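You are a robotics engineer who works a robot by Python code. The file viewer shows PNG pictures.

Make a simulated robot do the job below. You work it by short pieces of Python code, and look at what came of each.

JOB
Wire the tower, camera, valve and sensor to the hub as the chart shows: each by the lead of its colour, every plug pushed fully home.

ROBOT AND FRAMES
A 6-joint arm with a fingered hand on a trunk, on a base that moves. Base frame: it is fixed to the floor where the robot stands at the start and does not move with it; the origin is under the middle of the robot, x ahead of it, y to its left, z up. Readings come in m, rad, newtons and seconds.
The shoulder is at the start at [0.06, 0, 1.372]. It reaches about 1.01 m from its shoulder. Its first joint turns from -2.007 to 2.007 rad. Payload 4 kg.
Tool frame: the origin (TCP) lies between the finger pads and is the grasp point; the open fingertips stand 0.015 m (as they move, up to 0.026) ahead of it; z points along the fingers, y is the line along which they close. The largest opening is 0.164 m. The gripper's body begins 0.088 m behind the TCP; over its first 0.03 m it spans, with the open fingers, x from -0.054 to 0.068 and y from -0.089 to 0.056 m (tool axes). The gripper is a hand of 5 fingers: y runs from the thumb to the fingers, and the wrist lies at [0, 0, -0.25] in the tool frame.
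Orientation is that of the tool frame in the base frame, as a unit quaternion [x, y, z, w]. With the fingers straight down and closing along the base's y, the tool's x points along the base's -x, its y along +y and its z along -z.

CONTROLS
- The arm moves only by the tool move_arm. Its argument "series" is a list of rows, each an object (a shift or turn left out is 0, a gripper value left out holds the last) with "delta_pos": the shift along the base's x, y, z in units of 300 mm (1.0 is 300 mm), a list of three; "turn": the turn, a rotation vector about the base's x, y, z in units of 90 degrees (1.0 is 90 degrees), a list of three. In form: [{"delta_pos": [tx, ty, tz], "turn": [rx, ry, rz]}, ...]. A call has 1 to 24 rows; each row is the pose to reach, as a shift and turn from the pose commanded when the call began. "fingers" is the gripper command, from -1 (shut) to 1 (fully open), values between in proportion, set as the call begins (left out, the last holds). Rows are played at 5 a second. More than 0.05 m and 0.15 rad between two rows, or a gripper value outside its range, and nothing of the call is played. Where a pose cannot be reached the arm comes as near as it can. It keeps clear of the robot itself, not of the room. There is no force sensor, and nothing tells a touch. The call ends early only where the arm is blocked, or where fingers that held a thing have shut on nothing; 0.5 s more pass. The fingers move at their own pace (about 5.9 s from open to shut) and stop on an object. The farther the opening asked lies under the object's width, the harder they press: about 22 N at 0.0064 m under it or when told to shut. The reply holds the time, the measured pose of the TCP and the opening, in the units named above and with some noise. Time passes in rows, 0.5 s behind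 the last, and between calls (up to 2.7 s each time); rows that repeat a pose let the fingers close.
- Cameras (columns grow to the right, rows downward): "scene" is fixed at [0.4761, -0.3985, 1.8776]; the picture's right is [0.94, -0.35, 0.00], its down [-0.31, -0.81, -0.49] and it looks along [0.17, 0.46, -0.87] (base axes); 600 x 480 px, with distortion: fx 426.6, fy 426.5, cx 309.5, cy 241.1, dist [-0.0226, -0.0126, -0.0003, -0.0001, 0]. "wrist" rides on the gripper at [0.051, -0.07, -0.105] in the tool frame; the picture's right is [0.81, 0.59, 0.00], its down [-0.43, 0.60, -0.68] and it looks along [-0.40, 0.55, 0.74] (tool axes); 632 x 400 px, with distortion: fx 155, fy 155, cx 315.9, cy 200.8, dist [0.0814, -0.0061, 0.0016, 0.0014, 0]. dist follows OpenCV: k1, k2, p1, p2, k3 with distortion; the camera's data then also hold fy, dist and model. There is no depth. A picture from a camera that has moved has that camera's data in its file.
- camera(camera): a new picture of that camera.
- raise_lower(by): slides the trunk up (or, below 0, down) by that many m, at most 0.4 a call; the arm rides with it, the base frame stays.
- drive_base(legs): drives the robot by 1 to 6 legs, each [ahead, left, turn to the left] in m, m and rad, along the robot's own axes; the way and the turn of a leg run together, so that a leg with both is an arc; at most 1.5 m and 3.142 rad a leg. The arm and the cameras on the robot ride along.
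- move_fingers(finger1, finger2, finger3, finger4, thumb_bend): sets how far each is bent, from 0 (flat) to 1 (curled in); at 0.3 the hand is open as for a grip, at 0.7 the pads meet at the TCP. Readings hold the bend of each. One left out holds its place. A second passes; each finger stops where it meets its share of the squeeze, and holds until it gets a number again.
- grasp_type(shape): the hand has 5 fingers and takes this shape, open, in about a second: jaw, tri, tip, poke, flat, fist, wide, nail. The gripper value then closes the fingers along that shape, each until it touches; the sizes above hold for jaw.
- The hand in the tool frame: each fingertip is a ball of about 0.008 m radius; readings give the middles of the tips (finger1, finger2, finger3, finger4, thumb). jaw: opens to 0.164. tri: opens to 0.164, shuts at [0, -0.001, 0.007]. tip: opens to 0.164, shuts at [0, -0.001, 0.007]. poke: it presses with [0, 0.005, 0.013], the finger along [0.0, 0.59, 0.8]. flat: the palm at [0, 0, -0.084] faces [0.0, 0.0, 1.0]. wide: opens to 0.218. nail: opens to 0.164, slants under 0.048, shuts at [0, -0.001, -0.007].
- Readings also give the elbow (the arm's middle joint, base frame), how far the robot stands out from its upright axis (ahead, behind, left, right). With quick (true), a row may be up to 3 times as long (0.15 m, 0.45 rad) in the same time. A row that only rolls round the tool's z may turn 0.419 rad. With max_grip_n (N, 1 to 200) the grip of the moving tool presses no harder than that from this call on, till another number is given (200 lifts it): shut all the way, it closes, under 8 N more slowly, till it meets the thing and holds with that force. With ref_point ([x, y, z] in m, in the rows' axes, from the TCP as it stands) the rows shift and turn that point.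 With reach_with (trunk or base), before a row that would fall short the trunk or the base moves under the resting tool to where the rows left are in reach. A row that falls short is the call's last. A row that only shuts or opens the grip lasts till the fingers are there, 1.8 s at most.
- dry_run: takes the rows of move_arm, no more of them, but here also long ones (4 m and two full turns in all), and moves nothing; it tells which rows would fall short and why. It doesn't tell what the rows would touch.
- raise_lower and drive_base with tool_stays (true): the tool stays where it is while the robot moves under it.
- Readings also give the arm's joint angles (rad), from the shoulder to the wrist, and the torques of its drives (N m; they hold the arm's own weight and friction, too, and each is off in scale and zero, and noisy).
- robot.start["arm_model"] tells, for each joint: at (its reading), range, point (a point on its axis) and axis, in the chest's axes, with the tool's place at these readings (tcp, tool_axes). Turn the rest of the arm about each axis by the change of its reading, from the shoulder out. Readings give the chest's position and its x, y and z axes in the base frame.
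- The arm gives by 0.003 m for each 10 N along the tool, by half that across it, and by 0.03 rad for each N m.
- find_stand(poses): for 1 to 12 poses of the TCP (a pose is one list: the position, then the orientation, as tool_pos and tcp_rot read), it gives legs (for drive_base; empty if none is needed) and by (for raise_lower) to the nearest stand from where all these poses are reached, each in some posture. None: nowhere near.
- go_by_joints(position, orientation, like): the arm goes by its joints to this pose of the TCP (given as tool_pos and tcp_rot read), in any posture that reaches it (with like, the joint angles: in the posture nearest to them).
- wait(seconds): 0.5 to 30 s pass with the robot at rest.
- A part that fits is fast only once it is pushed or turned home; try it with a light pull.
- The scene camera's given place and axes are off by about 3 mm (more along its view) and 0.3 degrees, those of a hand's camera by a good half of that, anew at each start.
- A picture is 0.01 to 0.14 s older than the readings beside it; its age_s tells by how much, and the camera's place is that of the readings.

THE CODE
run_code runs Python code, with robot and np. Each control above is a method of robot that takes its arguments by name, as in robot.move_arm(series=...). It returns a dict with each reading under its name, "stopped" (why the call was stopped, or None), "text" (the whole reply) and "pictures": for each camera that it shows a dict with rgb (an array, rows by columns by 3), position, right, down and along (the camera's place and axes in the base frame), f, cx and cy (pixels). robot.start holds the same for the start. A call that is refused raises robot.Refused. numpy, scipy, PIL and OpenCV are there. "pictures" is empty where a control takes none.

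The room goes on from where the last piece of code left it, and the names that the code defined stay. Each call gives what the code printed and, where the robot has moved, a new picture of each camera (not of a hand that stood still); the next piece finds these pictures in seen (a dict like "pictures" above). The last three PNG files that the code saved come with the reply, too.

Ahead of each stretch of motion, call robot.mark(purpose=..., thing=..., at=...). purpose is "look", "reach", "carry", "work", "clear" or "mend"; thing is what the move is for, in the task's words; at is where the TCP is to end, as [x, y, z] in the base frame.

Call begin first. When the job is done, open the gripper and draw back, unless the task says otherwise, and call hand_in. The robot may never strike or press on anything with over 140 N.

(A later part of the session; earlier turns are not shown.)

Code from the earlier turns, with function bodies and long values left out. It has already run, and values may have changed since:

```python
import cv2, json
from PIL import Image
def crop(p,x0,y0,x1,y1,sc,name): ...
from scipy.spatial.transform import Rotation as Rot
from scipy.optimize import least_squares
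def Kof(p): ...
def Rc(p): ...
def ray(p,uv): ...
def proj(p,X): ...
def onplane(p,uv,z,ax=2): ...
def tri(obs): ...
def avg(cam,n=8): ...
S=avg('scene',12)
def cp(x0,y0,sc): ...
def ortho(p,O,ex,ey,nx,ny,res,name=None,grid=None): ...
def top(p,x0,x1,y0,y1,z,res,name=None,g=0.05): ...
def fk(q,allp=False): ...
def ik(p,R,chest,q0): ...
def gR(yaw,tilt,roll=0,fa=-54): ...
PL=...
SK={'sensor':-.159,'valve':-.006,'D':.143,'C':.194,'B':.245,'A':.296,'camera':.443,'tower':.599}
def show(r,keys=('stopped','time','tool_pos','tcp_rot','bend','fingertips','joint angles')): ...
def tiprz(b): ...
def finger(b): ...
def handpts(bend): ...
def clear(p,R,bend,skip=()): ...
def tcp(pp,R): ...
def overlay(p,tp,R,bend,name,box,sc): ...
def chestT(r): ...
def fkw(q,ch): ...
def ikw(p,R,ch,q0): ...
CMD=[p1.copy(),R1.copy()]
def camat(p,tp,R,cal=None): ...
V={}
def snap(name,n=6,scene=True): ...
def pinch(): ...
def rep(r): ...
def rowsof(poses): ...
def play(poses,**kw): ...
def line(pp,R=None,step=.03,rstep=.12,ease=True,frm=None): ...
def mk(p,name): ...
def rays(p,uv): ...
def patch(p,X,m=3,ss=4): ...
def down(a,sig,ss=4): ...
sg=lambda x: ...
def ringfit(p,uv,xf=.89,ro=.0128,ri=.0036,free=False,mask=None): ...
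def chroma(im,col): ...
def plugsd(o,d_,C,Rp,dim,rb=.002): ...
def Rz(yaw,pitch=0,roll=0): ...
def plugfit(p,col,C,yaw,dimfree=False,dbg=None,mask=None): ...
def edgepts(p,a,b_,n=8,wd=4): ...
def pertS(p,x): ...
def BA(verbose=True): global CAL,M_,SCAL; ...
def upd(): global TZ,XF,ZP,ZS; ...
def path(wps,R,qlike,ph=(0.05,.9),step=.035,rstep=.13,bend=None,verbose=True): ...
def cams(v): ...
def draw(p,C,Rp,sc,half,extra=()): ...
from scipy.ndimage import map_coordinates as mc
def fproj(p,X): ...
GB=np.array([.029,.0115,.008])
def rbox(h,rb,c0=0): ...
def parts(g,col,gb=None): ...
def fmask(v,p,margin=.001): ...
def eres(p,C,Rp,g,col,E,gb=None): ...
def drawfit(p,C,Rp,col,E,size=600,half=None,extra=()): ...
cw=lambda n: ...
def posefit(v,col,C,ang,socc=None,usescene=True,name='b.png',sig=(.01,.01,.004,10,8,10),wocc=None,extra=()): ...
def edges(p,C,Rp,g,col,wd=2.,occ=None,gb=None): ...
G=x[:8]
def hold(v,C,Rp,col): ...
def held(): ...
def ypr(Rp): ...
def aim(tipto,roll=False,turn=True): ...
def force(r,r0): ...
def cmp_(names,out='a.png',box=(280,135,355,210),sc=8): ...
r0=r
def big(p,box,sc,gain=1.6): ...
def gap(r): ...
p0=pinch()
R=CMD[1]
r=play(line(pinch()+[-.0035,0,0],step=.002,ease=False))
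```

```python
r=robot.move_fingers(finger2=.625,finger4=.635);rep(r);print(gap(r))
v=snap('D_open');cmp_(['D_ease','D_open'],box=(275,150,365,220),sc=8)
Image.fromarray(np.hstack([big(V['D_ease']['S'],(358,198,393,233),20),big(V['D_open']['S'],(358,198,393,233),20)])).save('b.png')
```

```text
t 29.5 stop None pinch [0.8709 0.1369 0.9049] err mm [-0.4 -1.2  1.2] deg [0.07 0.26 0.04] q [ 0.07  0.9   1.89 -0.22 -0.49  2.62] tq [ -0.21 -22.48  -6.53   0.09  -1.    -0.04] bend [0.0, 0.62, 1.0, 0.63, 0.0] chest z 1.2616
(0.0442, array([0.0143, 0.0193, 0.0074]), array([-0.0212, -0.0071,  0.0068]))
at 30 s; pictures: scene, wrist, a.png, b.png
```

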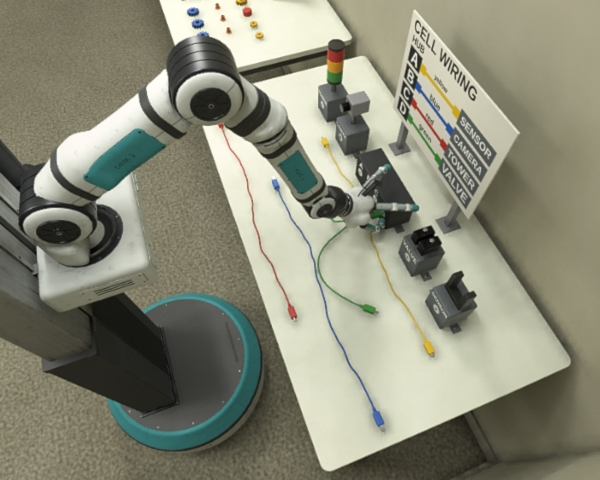

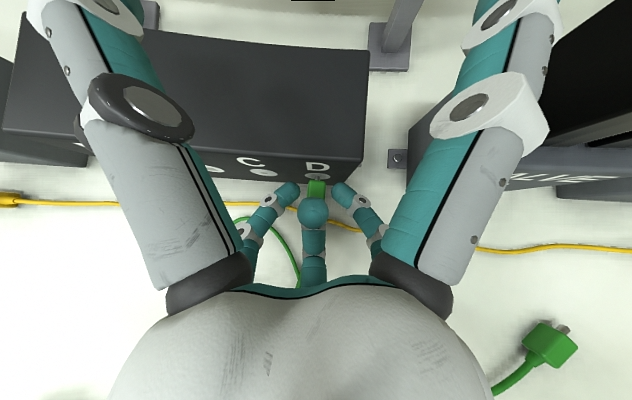

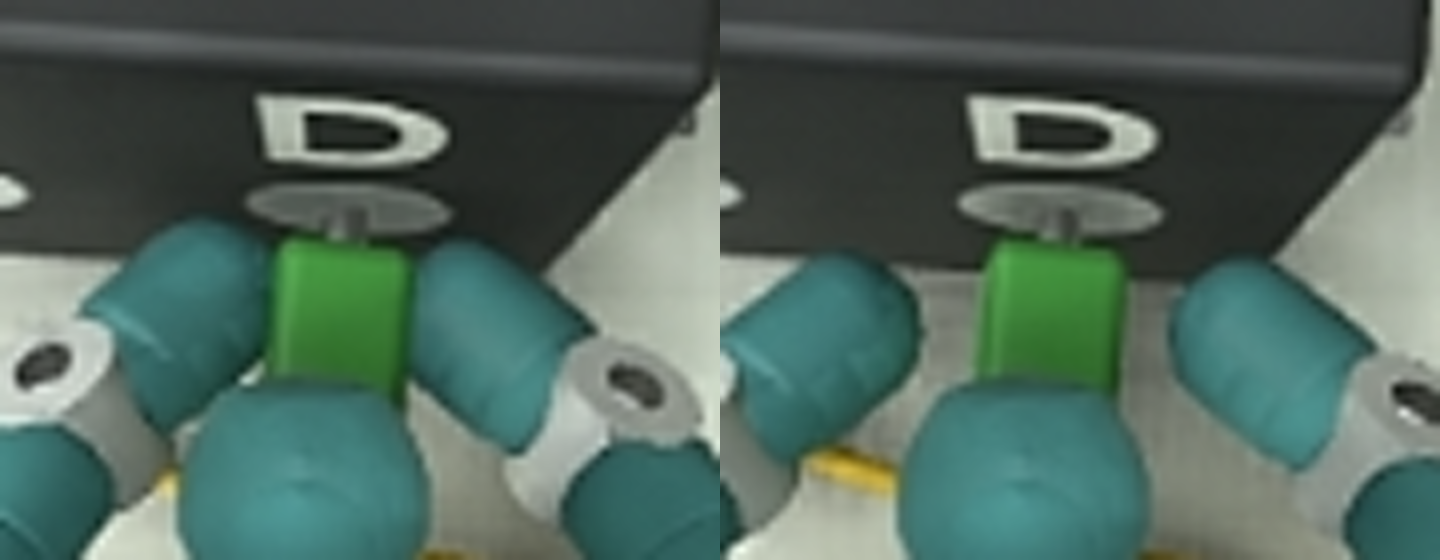

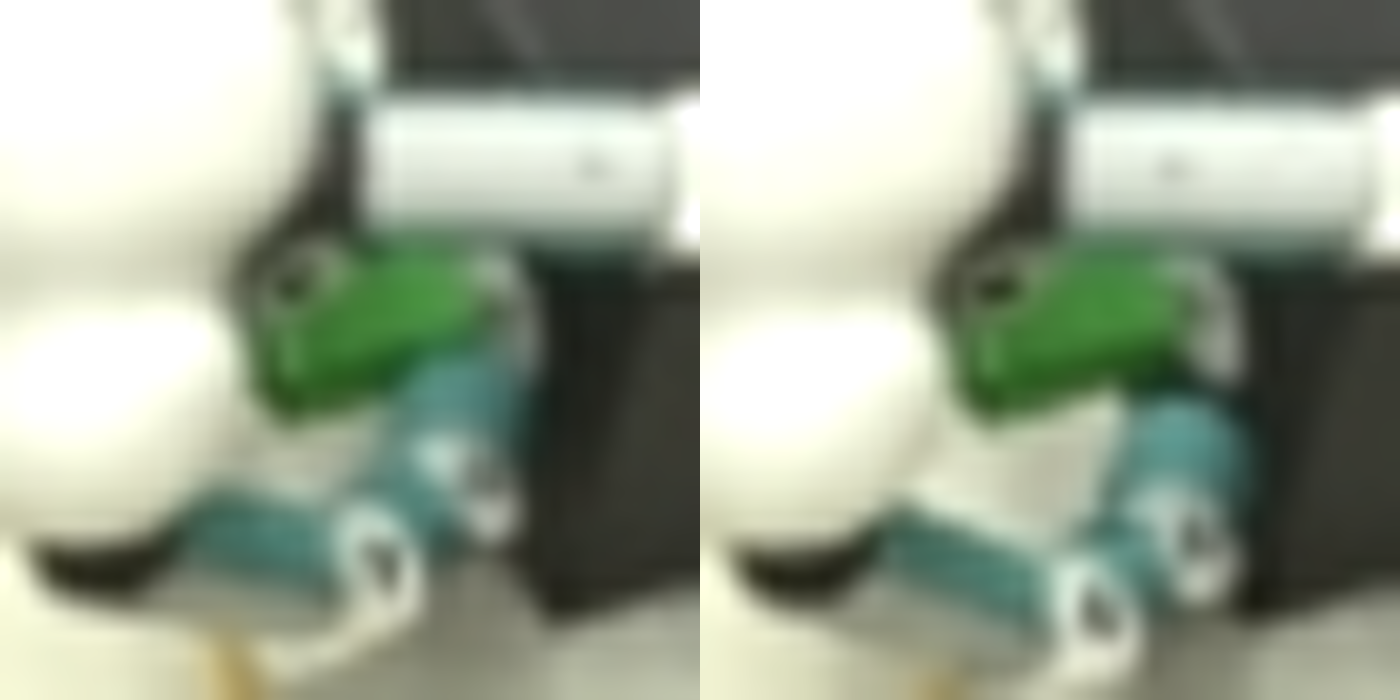

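```python
r=play(line([.8385,SK['D'],.903],gR(0,45),step=.015))
v=snap('D_back')
r=robot.move_fingers(finger2=.683,finger4=.683);rep(r);print(gap(r));r0=r
v=snap('D_boot');cmp_(['D_back','D_boot'],box=(270,125,360,220),sc=8)
Image.fromarray(np.hstack([big(V['D_back']['S'],(352,198,392,238),17),big(V['D_boot']['S'],(352,198,392,238),17)])).save('b.png')
```

```text
t 30.7 stop None pinch [0.8385 0.1338 0.903 ] err mm [ 0.2 -0.5 -0.1] deg [-0.06  0.15  0.07] q [ 0.06  0.86  1.98 -0.09 -0.48  2.56] tq [ -0.3  -21.78  -5.9    0.14  -0.89  -0.05] bend [0.0, 0.62, 1.0, 0.63, 0.0] chest z 1.2616
t 31.6 stop None pinch [0.8385 0.1338 0.903 ] err mm [ 0.2 -0.6 -0.1] deg [-0.06  0.15  0.07] q [ 0.06  0.86  1.98 -0.09 -0.48  2.56] tq [ -0.06 -22.03  -6.13   0.09  -0.99   0.  ] bend [0.0, 0.67, 1.0, 0.67, 0.0] chest z 1.2616
(0.0259, array([0.0082, 0.0113, 0.007 ]), array([-0.0122, -0.0047,  0.0071]))
at 32 s; pictures: scene, wrist, a.png, b.png
```

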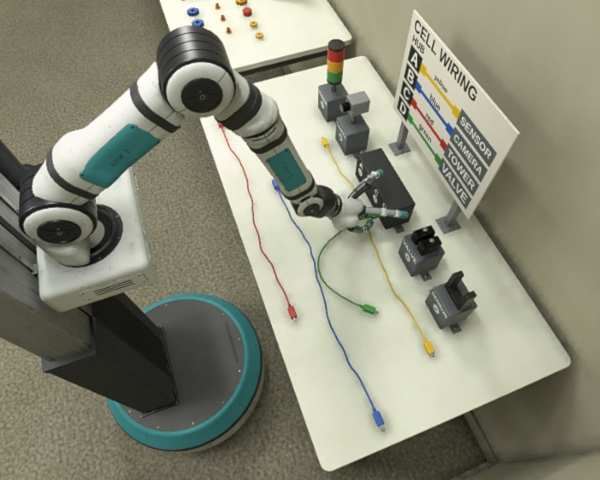

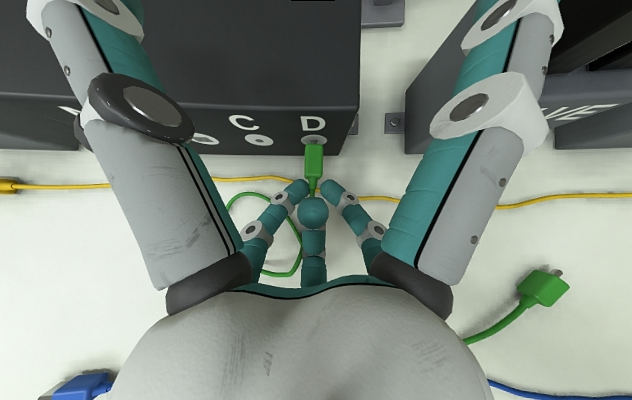

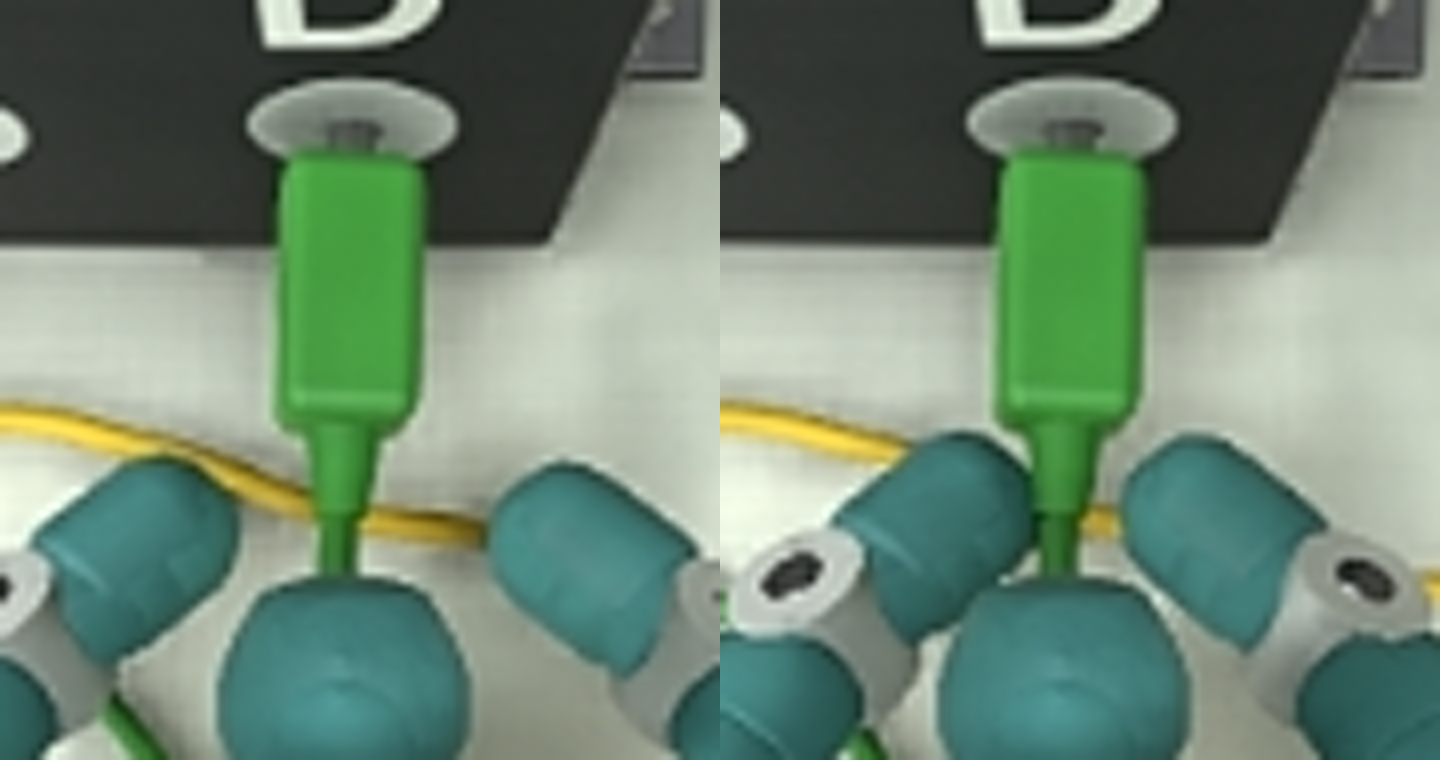

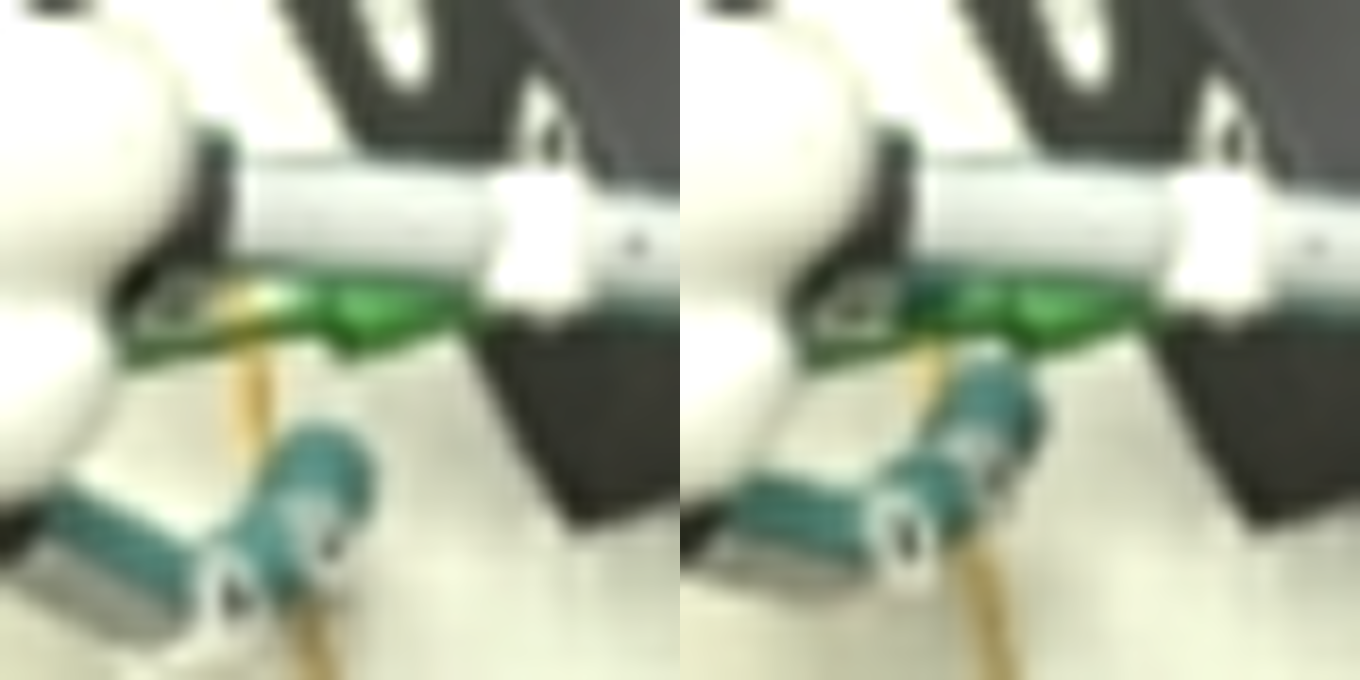

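```python
robot.mark(purpose='work',thing='press the green plug home in hub socket D',at=(CMD[0]+[.012,0,0]).tolist())
p0=pinch();R=CMD[1]
r=play([(tcp(p0+d_,R),R) for d_ in([.001,.001,0],[.003,.001,0],[.005,.001,0],[.007,.0008,0],[.009,.0005,0],[.011,.0005,0])]);print('F',force(r,r0),gap(r))
v=snap('D_press');cmp_(['D_boot','D_press'],box=(270,125,360,220),sc=8)
Image.fromarray(np.hstack([big(V['D_boot']['S'],(352,198,392,238),17),big(V['D_press']['S'],(352,198,392,238),17)])).save('b.png')
```

```text
t 33.3 stop None pinch [0.8495 0.1343 0.903 ] err mm [-4.  -1.1  0.5] deg [0.14 0.7  0.27] q [ 0.05  0.87  1.95 -0.1  -0.45  2.56] tq [  1.43 -24.48 -10.41   0.26  -2.37   0.11] bend [0.0, 0.67, 1.0, 0.66, 0.0] chest z 1.2617
F [ 8.0605 -2.1793 -0.3331] (0.0266, array([0.0098, 0.01  , 0.0086]), array([-0.0136, -0.0026,  0.0084]))
at 33 s; pictures: scene, wrist, a.png, b.png
```

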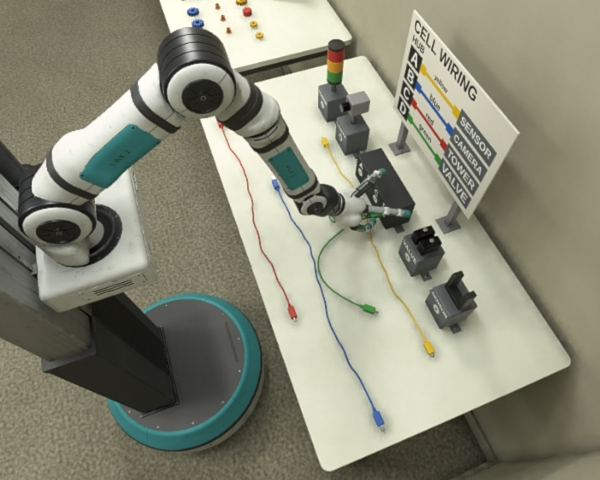

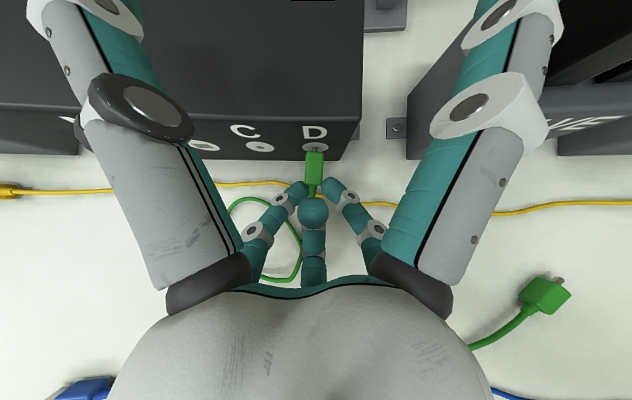

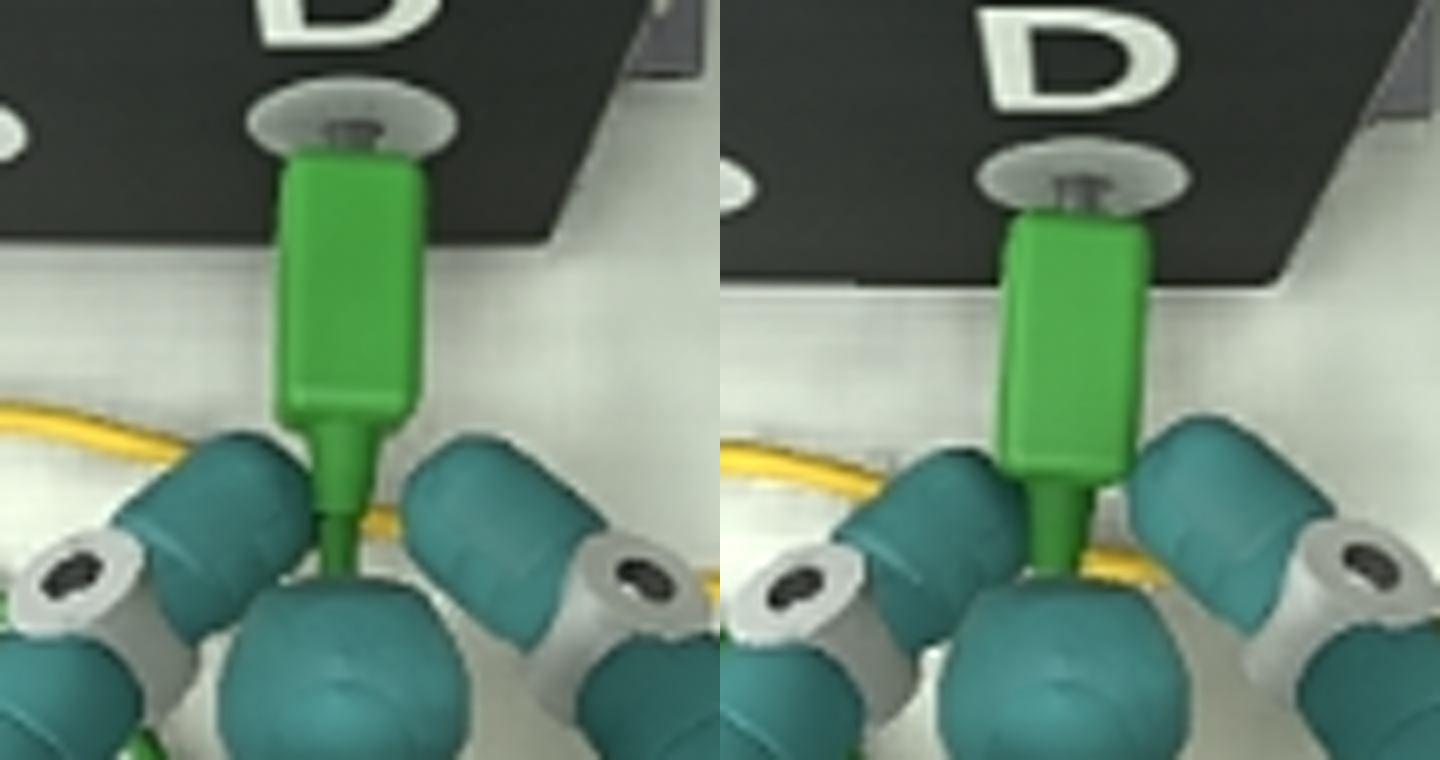

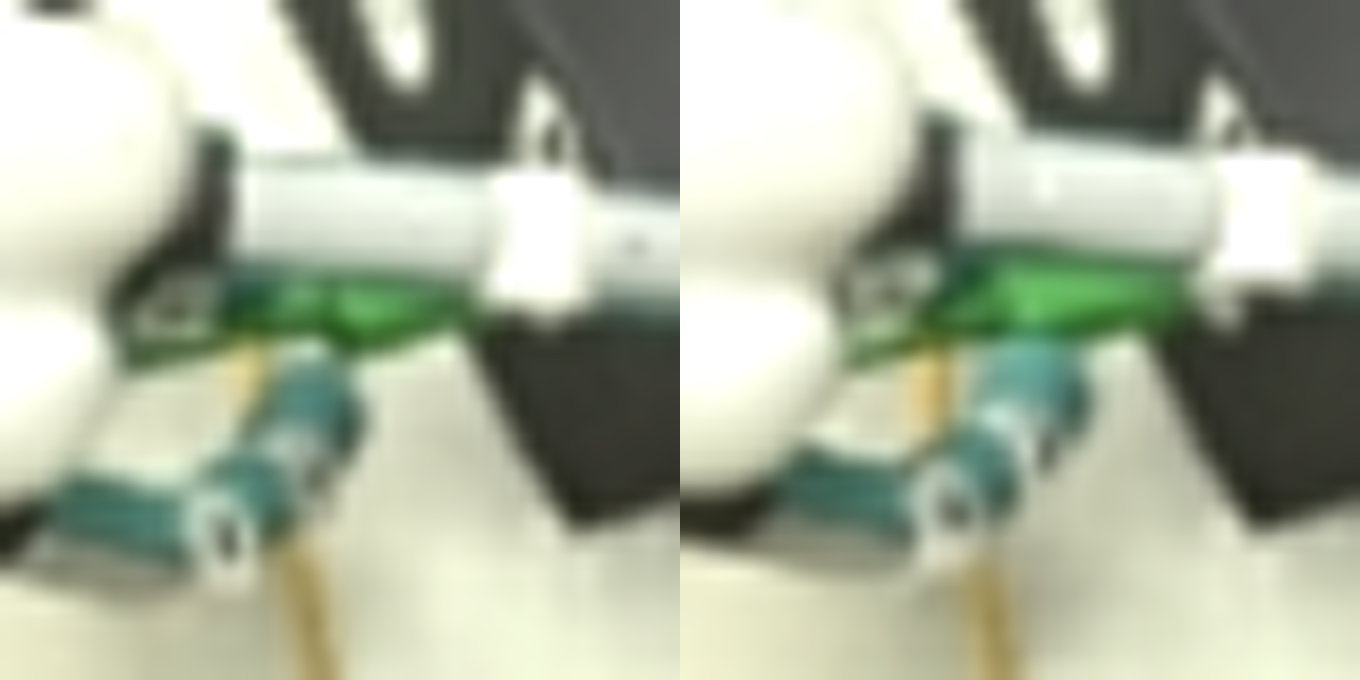

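```python
def edges(p,C,Rp,g,col,wd=2.,occ=None,gb=None):
    U=[fproj(p,C+x@Rp.T) for x in parts(g,col,gb)];H=[cv2.convexHull(u.astype(np.float32))[:,0] for u in U];out=[];ss=np.arange(-wd-1,wd+1.01,.2);im=p['rgb'].astype(float)
    for i,hl in enumerate(H):
        cl=np.vstack([hl,hl[:1]]).astype(float);sl=np.r_[0,np.cumsum(np.linalg.norm(np.diff(cl,axis=0),axis=1))];cen=hl.mean(0)
        for s_ in np.arange(0,sl[-1],.8):
            at=lambda t:np.array([np.interp(t%sl[-1],sl,cl[:,0]),np.interp(t%sl[-1],sl,cl[:,1])])
            q=at(s_);t=at(s_+.3)-at(s_-.3);n=np.array([t[1],-t[0]])/np.linalg.norm(t);n*=np.sign(n@(q-cen))
            dd=[cv2.pointPolygonTest(h_,(float(q[0]),float(q[1])),True) for h_ in H]
            if i>0 and dd[0]>-1.2: continue
            if i==0 and (dd[1]>-1.2 or dd[2]>-1.2): continue
            if i==2:
                ax=fproj(p,np.array([C-.02*Rp[:,0],C]));ax=ax[0]-ax[1]
                if n@ax/np.linalg.norm(ax)>.4: continue
            if p['f']<200 and (np.hypot(q[0]-312.5,q[1]-212.3)<17 or (abs(q[0]-313)<14 and q[1]>198)): continue
            if occ is not None and occ(q): continue
            pr=np.array([mc(im[...,k],(q+ss[:,None]*n).T[::-1],order=1) for k in range(3)]).T
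            gr=np.gradient(pr,axis=0);o_=pr[-1]
            if (o_[1]>1.35*o_[0]) and (o_[2]>1.3*o_[0]) and o_[2]<1.3*o_[1]: continue
            if o_.mean()<110:
                if i==1: continue
                gm=np.maximum(-np.gradient(chroma(pr,col)),0)*1.7
            else: gm=np.maximum(gr[:,2] if (col=='y' and i!=1) else gr.mean(1),0)*1.7
            gs=np.convolve(gm,np.ones(5)/5,'same')*(np.abs(ss)<=wd)*np.exp(-(ss/wd)**2/2)
            j=gs.argmax()
            if gs[j]<2: continue
            k=slice(max(j-5,0),j+6);out.append((i,q+n*(gm[k]**2@ss[k])/(gm[k]**2).sum(),n))
    return out
def byread(v):
    q=dict(v);q['tp']=np.array(v['r']['tool_pos']);q['R']=Rot.from_quat(v['r']['tcp_rot']).as_matrix();return q
for n,f_ in(('D_back','a.png'),('D_boot',None),('D_press','b.png')):
    q=byread(V[n]);posefit(q,'g',[.8645,SK['D']-.0005,.9037],[-1,0,0],usescene=False,name=f_,sig=(.01,.01,.002,10,8,15))
    print(np.array(q['r']['fingertips'])[[1,3]]@q['R'].T+q['tp'])
a=cp(270,125,8);bb=cp(352,198,17)
print(tri(list(zip(cams(byread(V['D_back'])),[a(558,531),bb(324,473)]))),np.array(V['D_back']['r']['fingertips'])[1]@V['D_back']['R'].T+V['D_back']['tp'])
```

```text
C [0.8635 0.1333 0.904 ] ypr [-1.5  1.9  6.3] sd [0.2 0.  0.6 0.2 2.2 0.7] tip [0.8881 0.1326 0.9048] C-pinch mm [24.8 -0.   1.1] rms 0.24
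[[0.8361 0.1106 0.902 ]
 [0.8373 0.1546 0.9018]]
C [0.864  0.1332 0.9032] ypr [-1.4  1.9  7.4] sd [0.3 0.  0.7 0.2 2.4 0.7] tip [0.8885 0.1326 0.904 ] C-pinch mm [25.3  0.   0.3] rms 0.21
[[0.8392 0.1199 0.9034]
 [0.8399 0.1458 0.904 ]]
C [0.8648 0.1331 0.9014] ypr [ -2.6 -10.    7. ] sd [0.6 0.  1.6 0.4 3.8 0.8] tip [0.889  0.132  0.8971] C-pinch mm [19.4 -0.1 -2.1] rms 0.22
[[0.8485 0.1194 0.9042]
 [0.8457 0.1458 0.9019]]
(array([0.8371, 0.1088, 0.9029]), [0.0001, 0.0001]) [0.8359 0.1111 0.9021]
at 33 s; pictures: a.png, b.png
```

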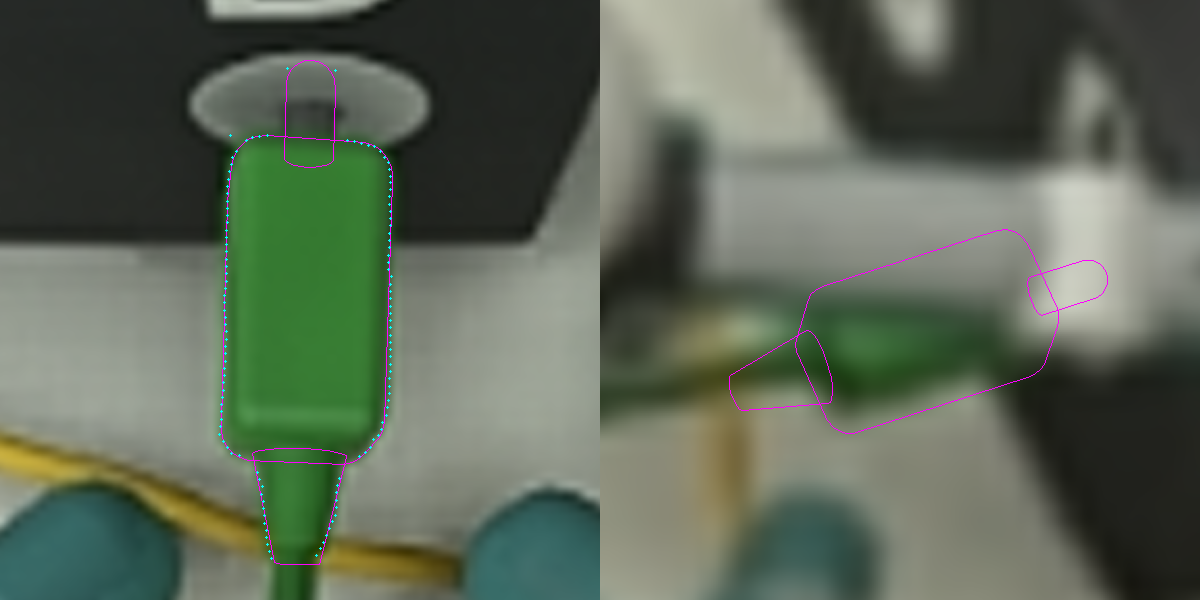

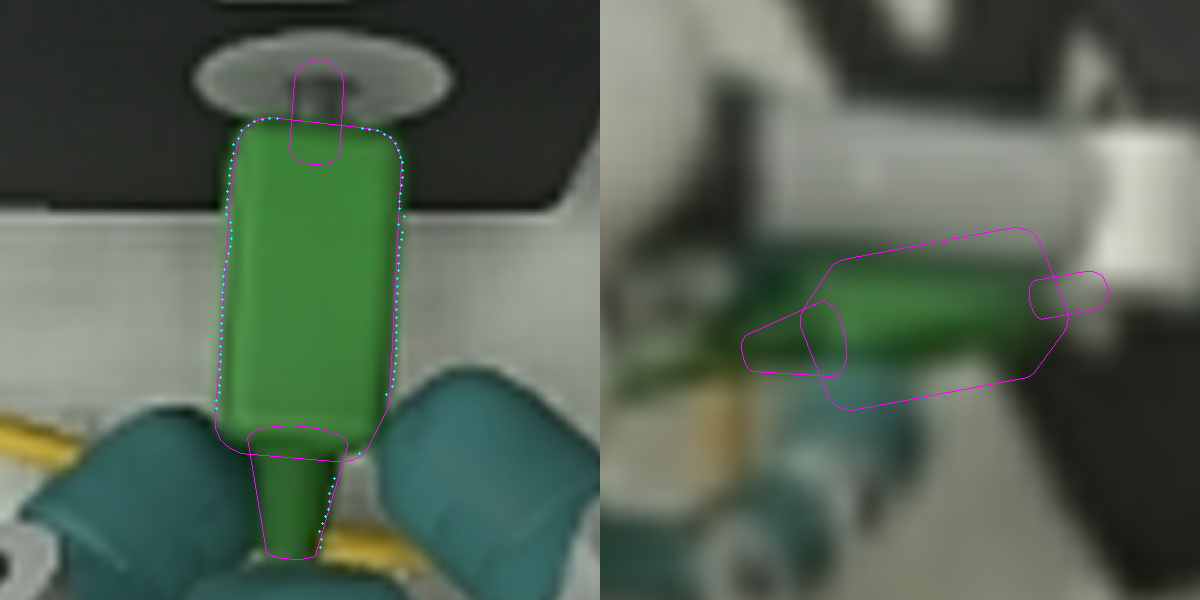

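```python
def sockfit(v,col,k,socc=None,size=400,dep=.005,ang=(0,0,5),rd=True,usescene=True):
    vw,vs=cams(byread(v) if rd else v);L=GB[0] if col=='b' else G[4];O=np.array([XF+.002,SK[k],ZS])
    def pose(x): Rp=Rz(*x[1:4]);return O-Rp[:,0]*(L-x[0]+.002),Rp
    x=np.r_[dep,ang,0,0].astype(float);x0=x.copy();sig=[.01,10,10,15,.001,.001]
    for it in range(5):
        C,Rp=pose(x);Ew=[e for e in edges(vw,C+[x[4],x[5],0],Rp,G,col,2 if it<2 else 1.2) if e[0]!=1]
        Es=[e for e in edges(vs,C,Rp,G,col,1.,socc) if e[0]!=1 and e[2][1]>.5 and mc(vs['rgb'].mean(2),(e[1]+2*e[2])[::-1,None],order=1)[0]>110] if usescene else []
        def f(x):
            C,Rp=pose(x);return np.r_[eres(vw,C+[x[4],x[5],0],Rp,G,col,Ew)/.4,eres(vs,C,Rp,G,col,Es)/.2,(x-x0)/sig]
        x=least_squares(f,x,x_scale=[1e-3,2,2,2,1e-3,1e-3],loss='soft_l1',max_nfev=15).x
    C,Rp=pose(x);print('depth mm %.1f'%(x[0]*1e3),'ypr',np.round(x[1:4],1),'cam off',np.round(x[4:]*1e3,1),len(Es))
    return np.vstack([drawfit(vw,C+[x[4],x[5],0],Rp,col,Ew,size),drawfit(vs,C,Rp,col,Es,size)])
Sc=pertS(S,SCAL)
for k in('gN','rN','bN'):
    C=np.r_[PL[k][:2],ZP];E=edges(Sc,C,Rz(-89),G,k[0],1.);E=[e for e in E if e[0]==0];print(k,'scene edge bias px',eres(Sc,C,Rz(-89),G,k[0],E).mean())
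ims=[]
for n in('D_push','D_push3','D_open','D_back','D_press'): print(n,end=' ');ims.append(sockfit(V[n],'g','D',size=320,dep=.0025 if n=='D_push' else .005))
Image.fromarray(np.clip(np.hstack(ims)*1.3,0,255).astype(np.uint8)).save('a.png')
```

```text
gN scene edge bias px 0.08932305153414563
rN scene edge bias px 0.060648632690654125
bN scene edge bias px 0.050460380556811964
D_push depth mm 2.2 ypr [-1.3  0.2  5.5] cam off [-0.9 -0.4] 3
D_push3 depth mm 3.4 ypr [-0.3 -6.  11.8] cam off [-0.  -0.4] 1
D_open depth mm 3.8 ypr [-1.5 -6.1  4.8] cam off [-0.6 -1. ] 9
D_back depth mm 5.1 ypr [-1.8 -2.4  5.5] cam off [-1.3 -1.3] 12
D_press depth mm 4.7 ypr [-4.1  2.4  6.1] cam off [-0.1 -2.3] 4
at 33 s; pictures: a.png
```

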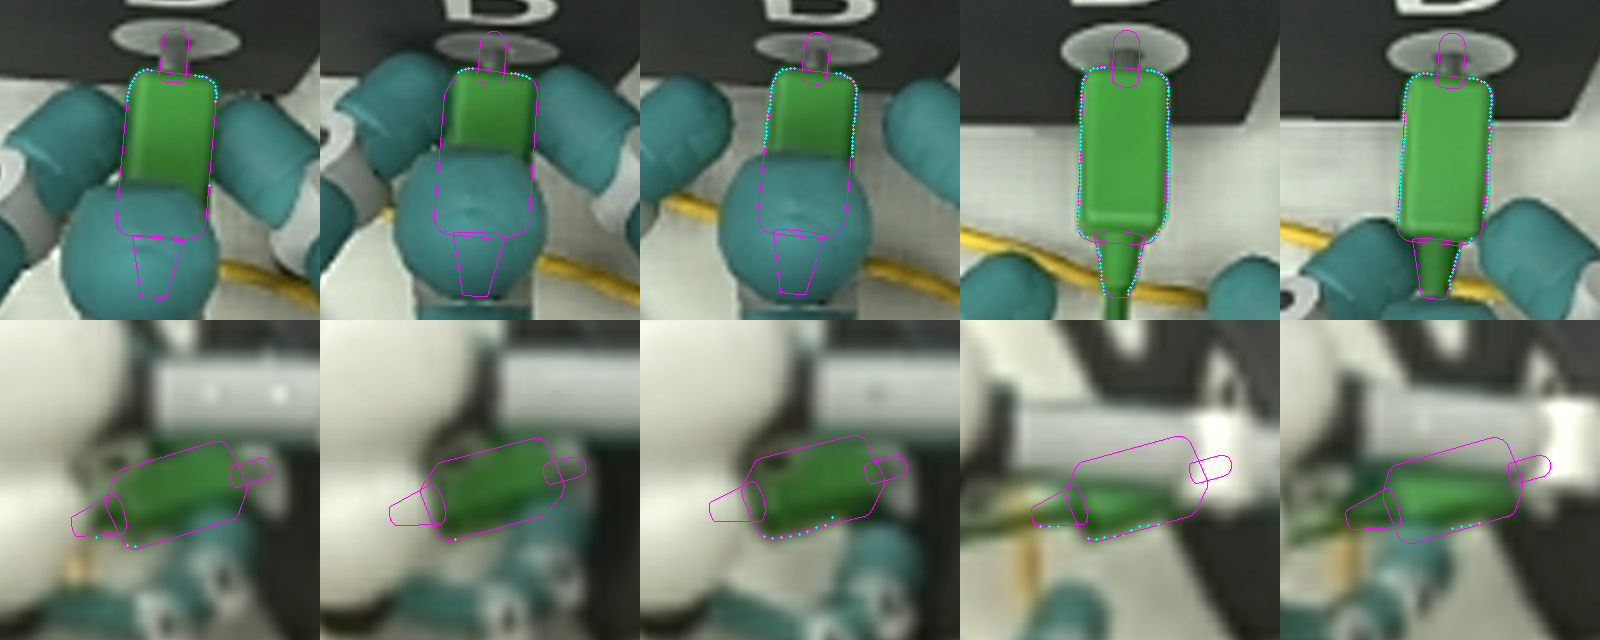

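```python
robot.mark(purpose='mend',thing='green plug in hub socket D: clamp behind its shoulders',at=tcp([.840,SK['D']+.0008,.9025],CMD[1]).tolist())
r=play(line([.840,SK['D']+.0008,.9025],step=.005,ease=False))
r=robot.move_fingers(finger2=.73,finger4=.73);rep(r);print(gap(r))
v=snap('D_boot2');cmp_(['D_press','D_boot2'],box=(270,125,360,220),sc=8)
Image.fromarray(np.hstack([big(V['D_press']['S'],(352,198,392,238),17),big(V['D_boot2']['S'],(352,198,392,238),17)])).save('b.png')
```

```text
t 34.9 stop None pinch [0.84   0.1346 0.9025] err mm [-0.1  0.8  0.3] deg [ 0.04  0.15 -0.17] q [ 0.05  0.86  1.97 -0.09 -0.48  2.55] tq [  0.08 -21.45  -6.4    0.04  -0.92  -0.01] bend [0.0, 0.68, 1.0, 0.68, 0.0] chest z 1.2612
t 36.2 stop None pinch [0.84   0.1346 0.9025] err mm [-0.1  0.6  0. ] deg [0.13 0.22 0.04] q [ 0.05  0.86  1.97 -0.09 -0.47  2.56] tq [ -0.32 -22.23  -6.85   0.18  -1.22  -0.05] bend [0.0, 0.71, 1.0, 0.7, 0.0] chest z 1.2612
(0.016, array([0.0038, 0.006 , 0.0054]), array([-0.0097, -0.0026,  0.0064]))
at 36 s; pictures: scene, wrist, a.png, b.png
```

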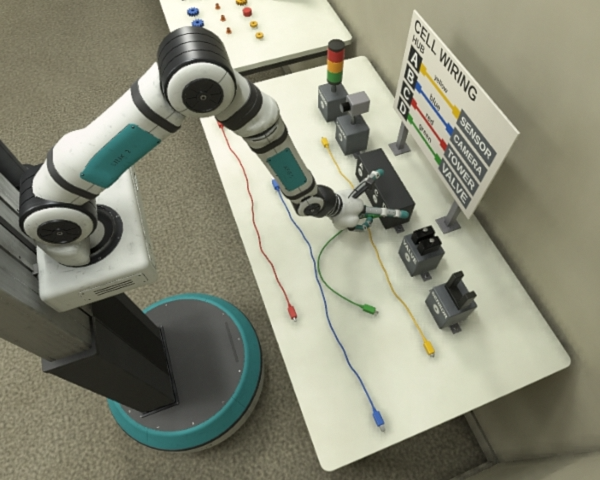

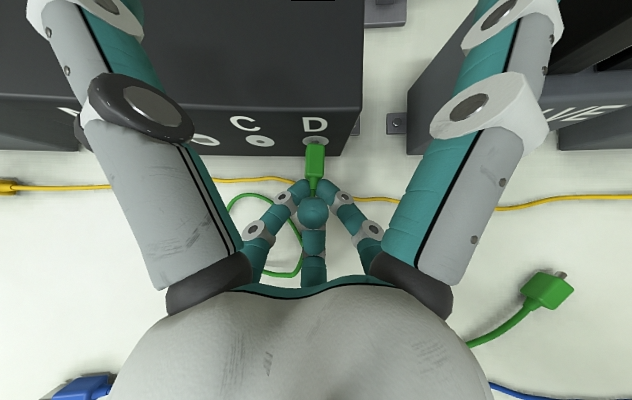

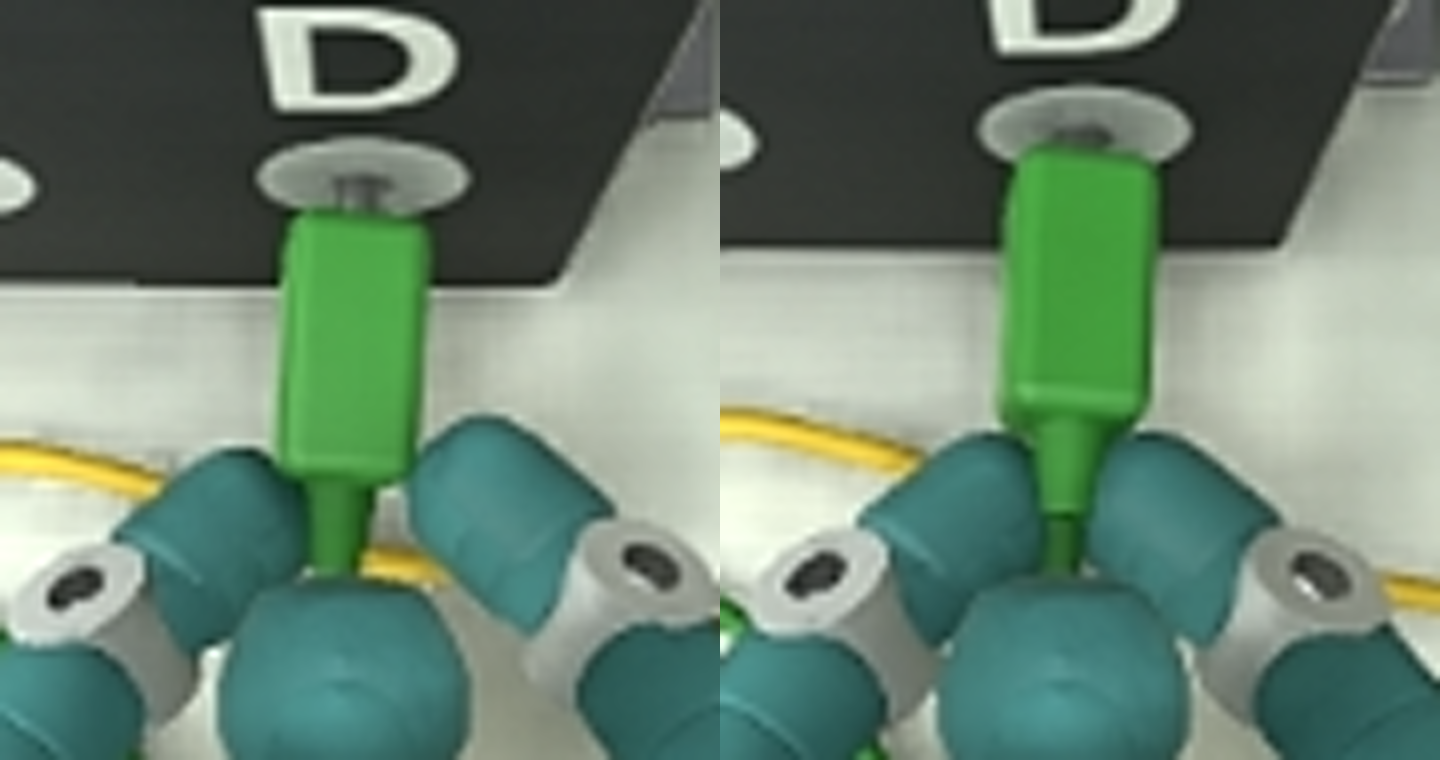

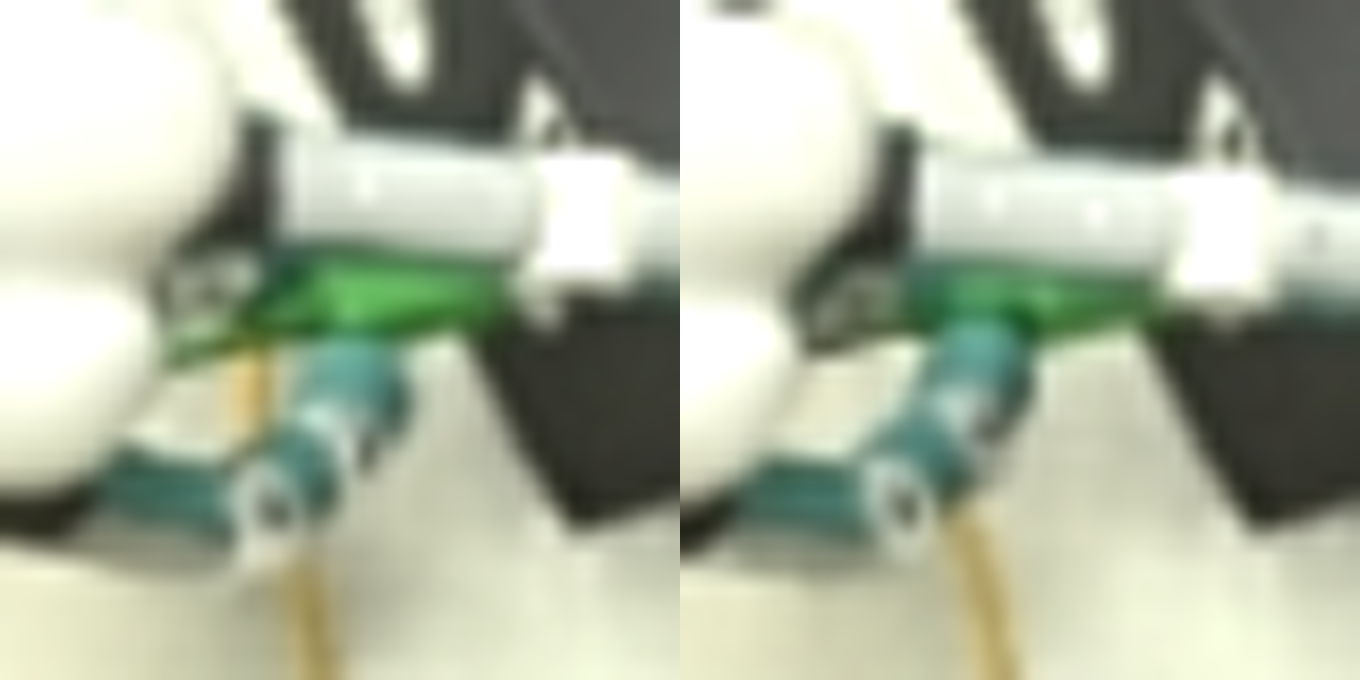

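```python
robot.mark(purpose='work',thing='press the green plug home in hub socket D',at=(CMD[0]+[.010,0,0]).tolist())
p0=pinch();R=CMD[1]
r=play([(tcp(p0+d_,R),R) for d_ in([.001,-.001,0],[.003,-.0015,-.0003],[.005,-.0015,-.0005],[.007,-.0015,-.0005],[.0095,-.0015,-.0005])]);print('F',force(r,r0),gap(r))
v=snap('D_press2');cmp_(['D_boot2','D_press2'],box=(270,125,360,220),sc=8)
Image.fromarray(np.hstack([big(V['D_boot2']['S'],(352,198,392,238),17),big(V['D_press2']['S'],(352,198,392,238),17)])).save('b.png')
```

```text
t 37.6 stop None pinch [0.8495 0.1331 0.902 ] err mm [-5.4  0.4 -2.3] deg [-0.18  0.64 -0.03] q [ 0.05  0.87  1.95 -0.09 -0.46  2.55] tq [ -0.25 -26.49 -12.45   0.13  -3.29  -0.01] bend [0.0, 0.71, 1.0, 0.7, 0.0] chest z 1.2624
F [10.9972 -0.0587  1.5525] (0.0146, array([0.0025, 0.008 , 0.0045]), array([-0.009 , -0.0009,  0.0051]))
at 38 s; pictures: scene, wrist, a.png, b.png
```

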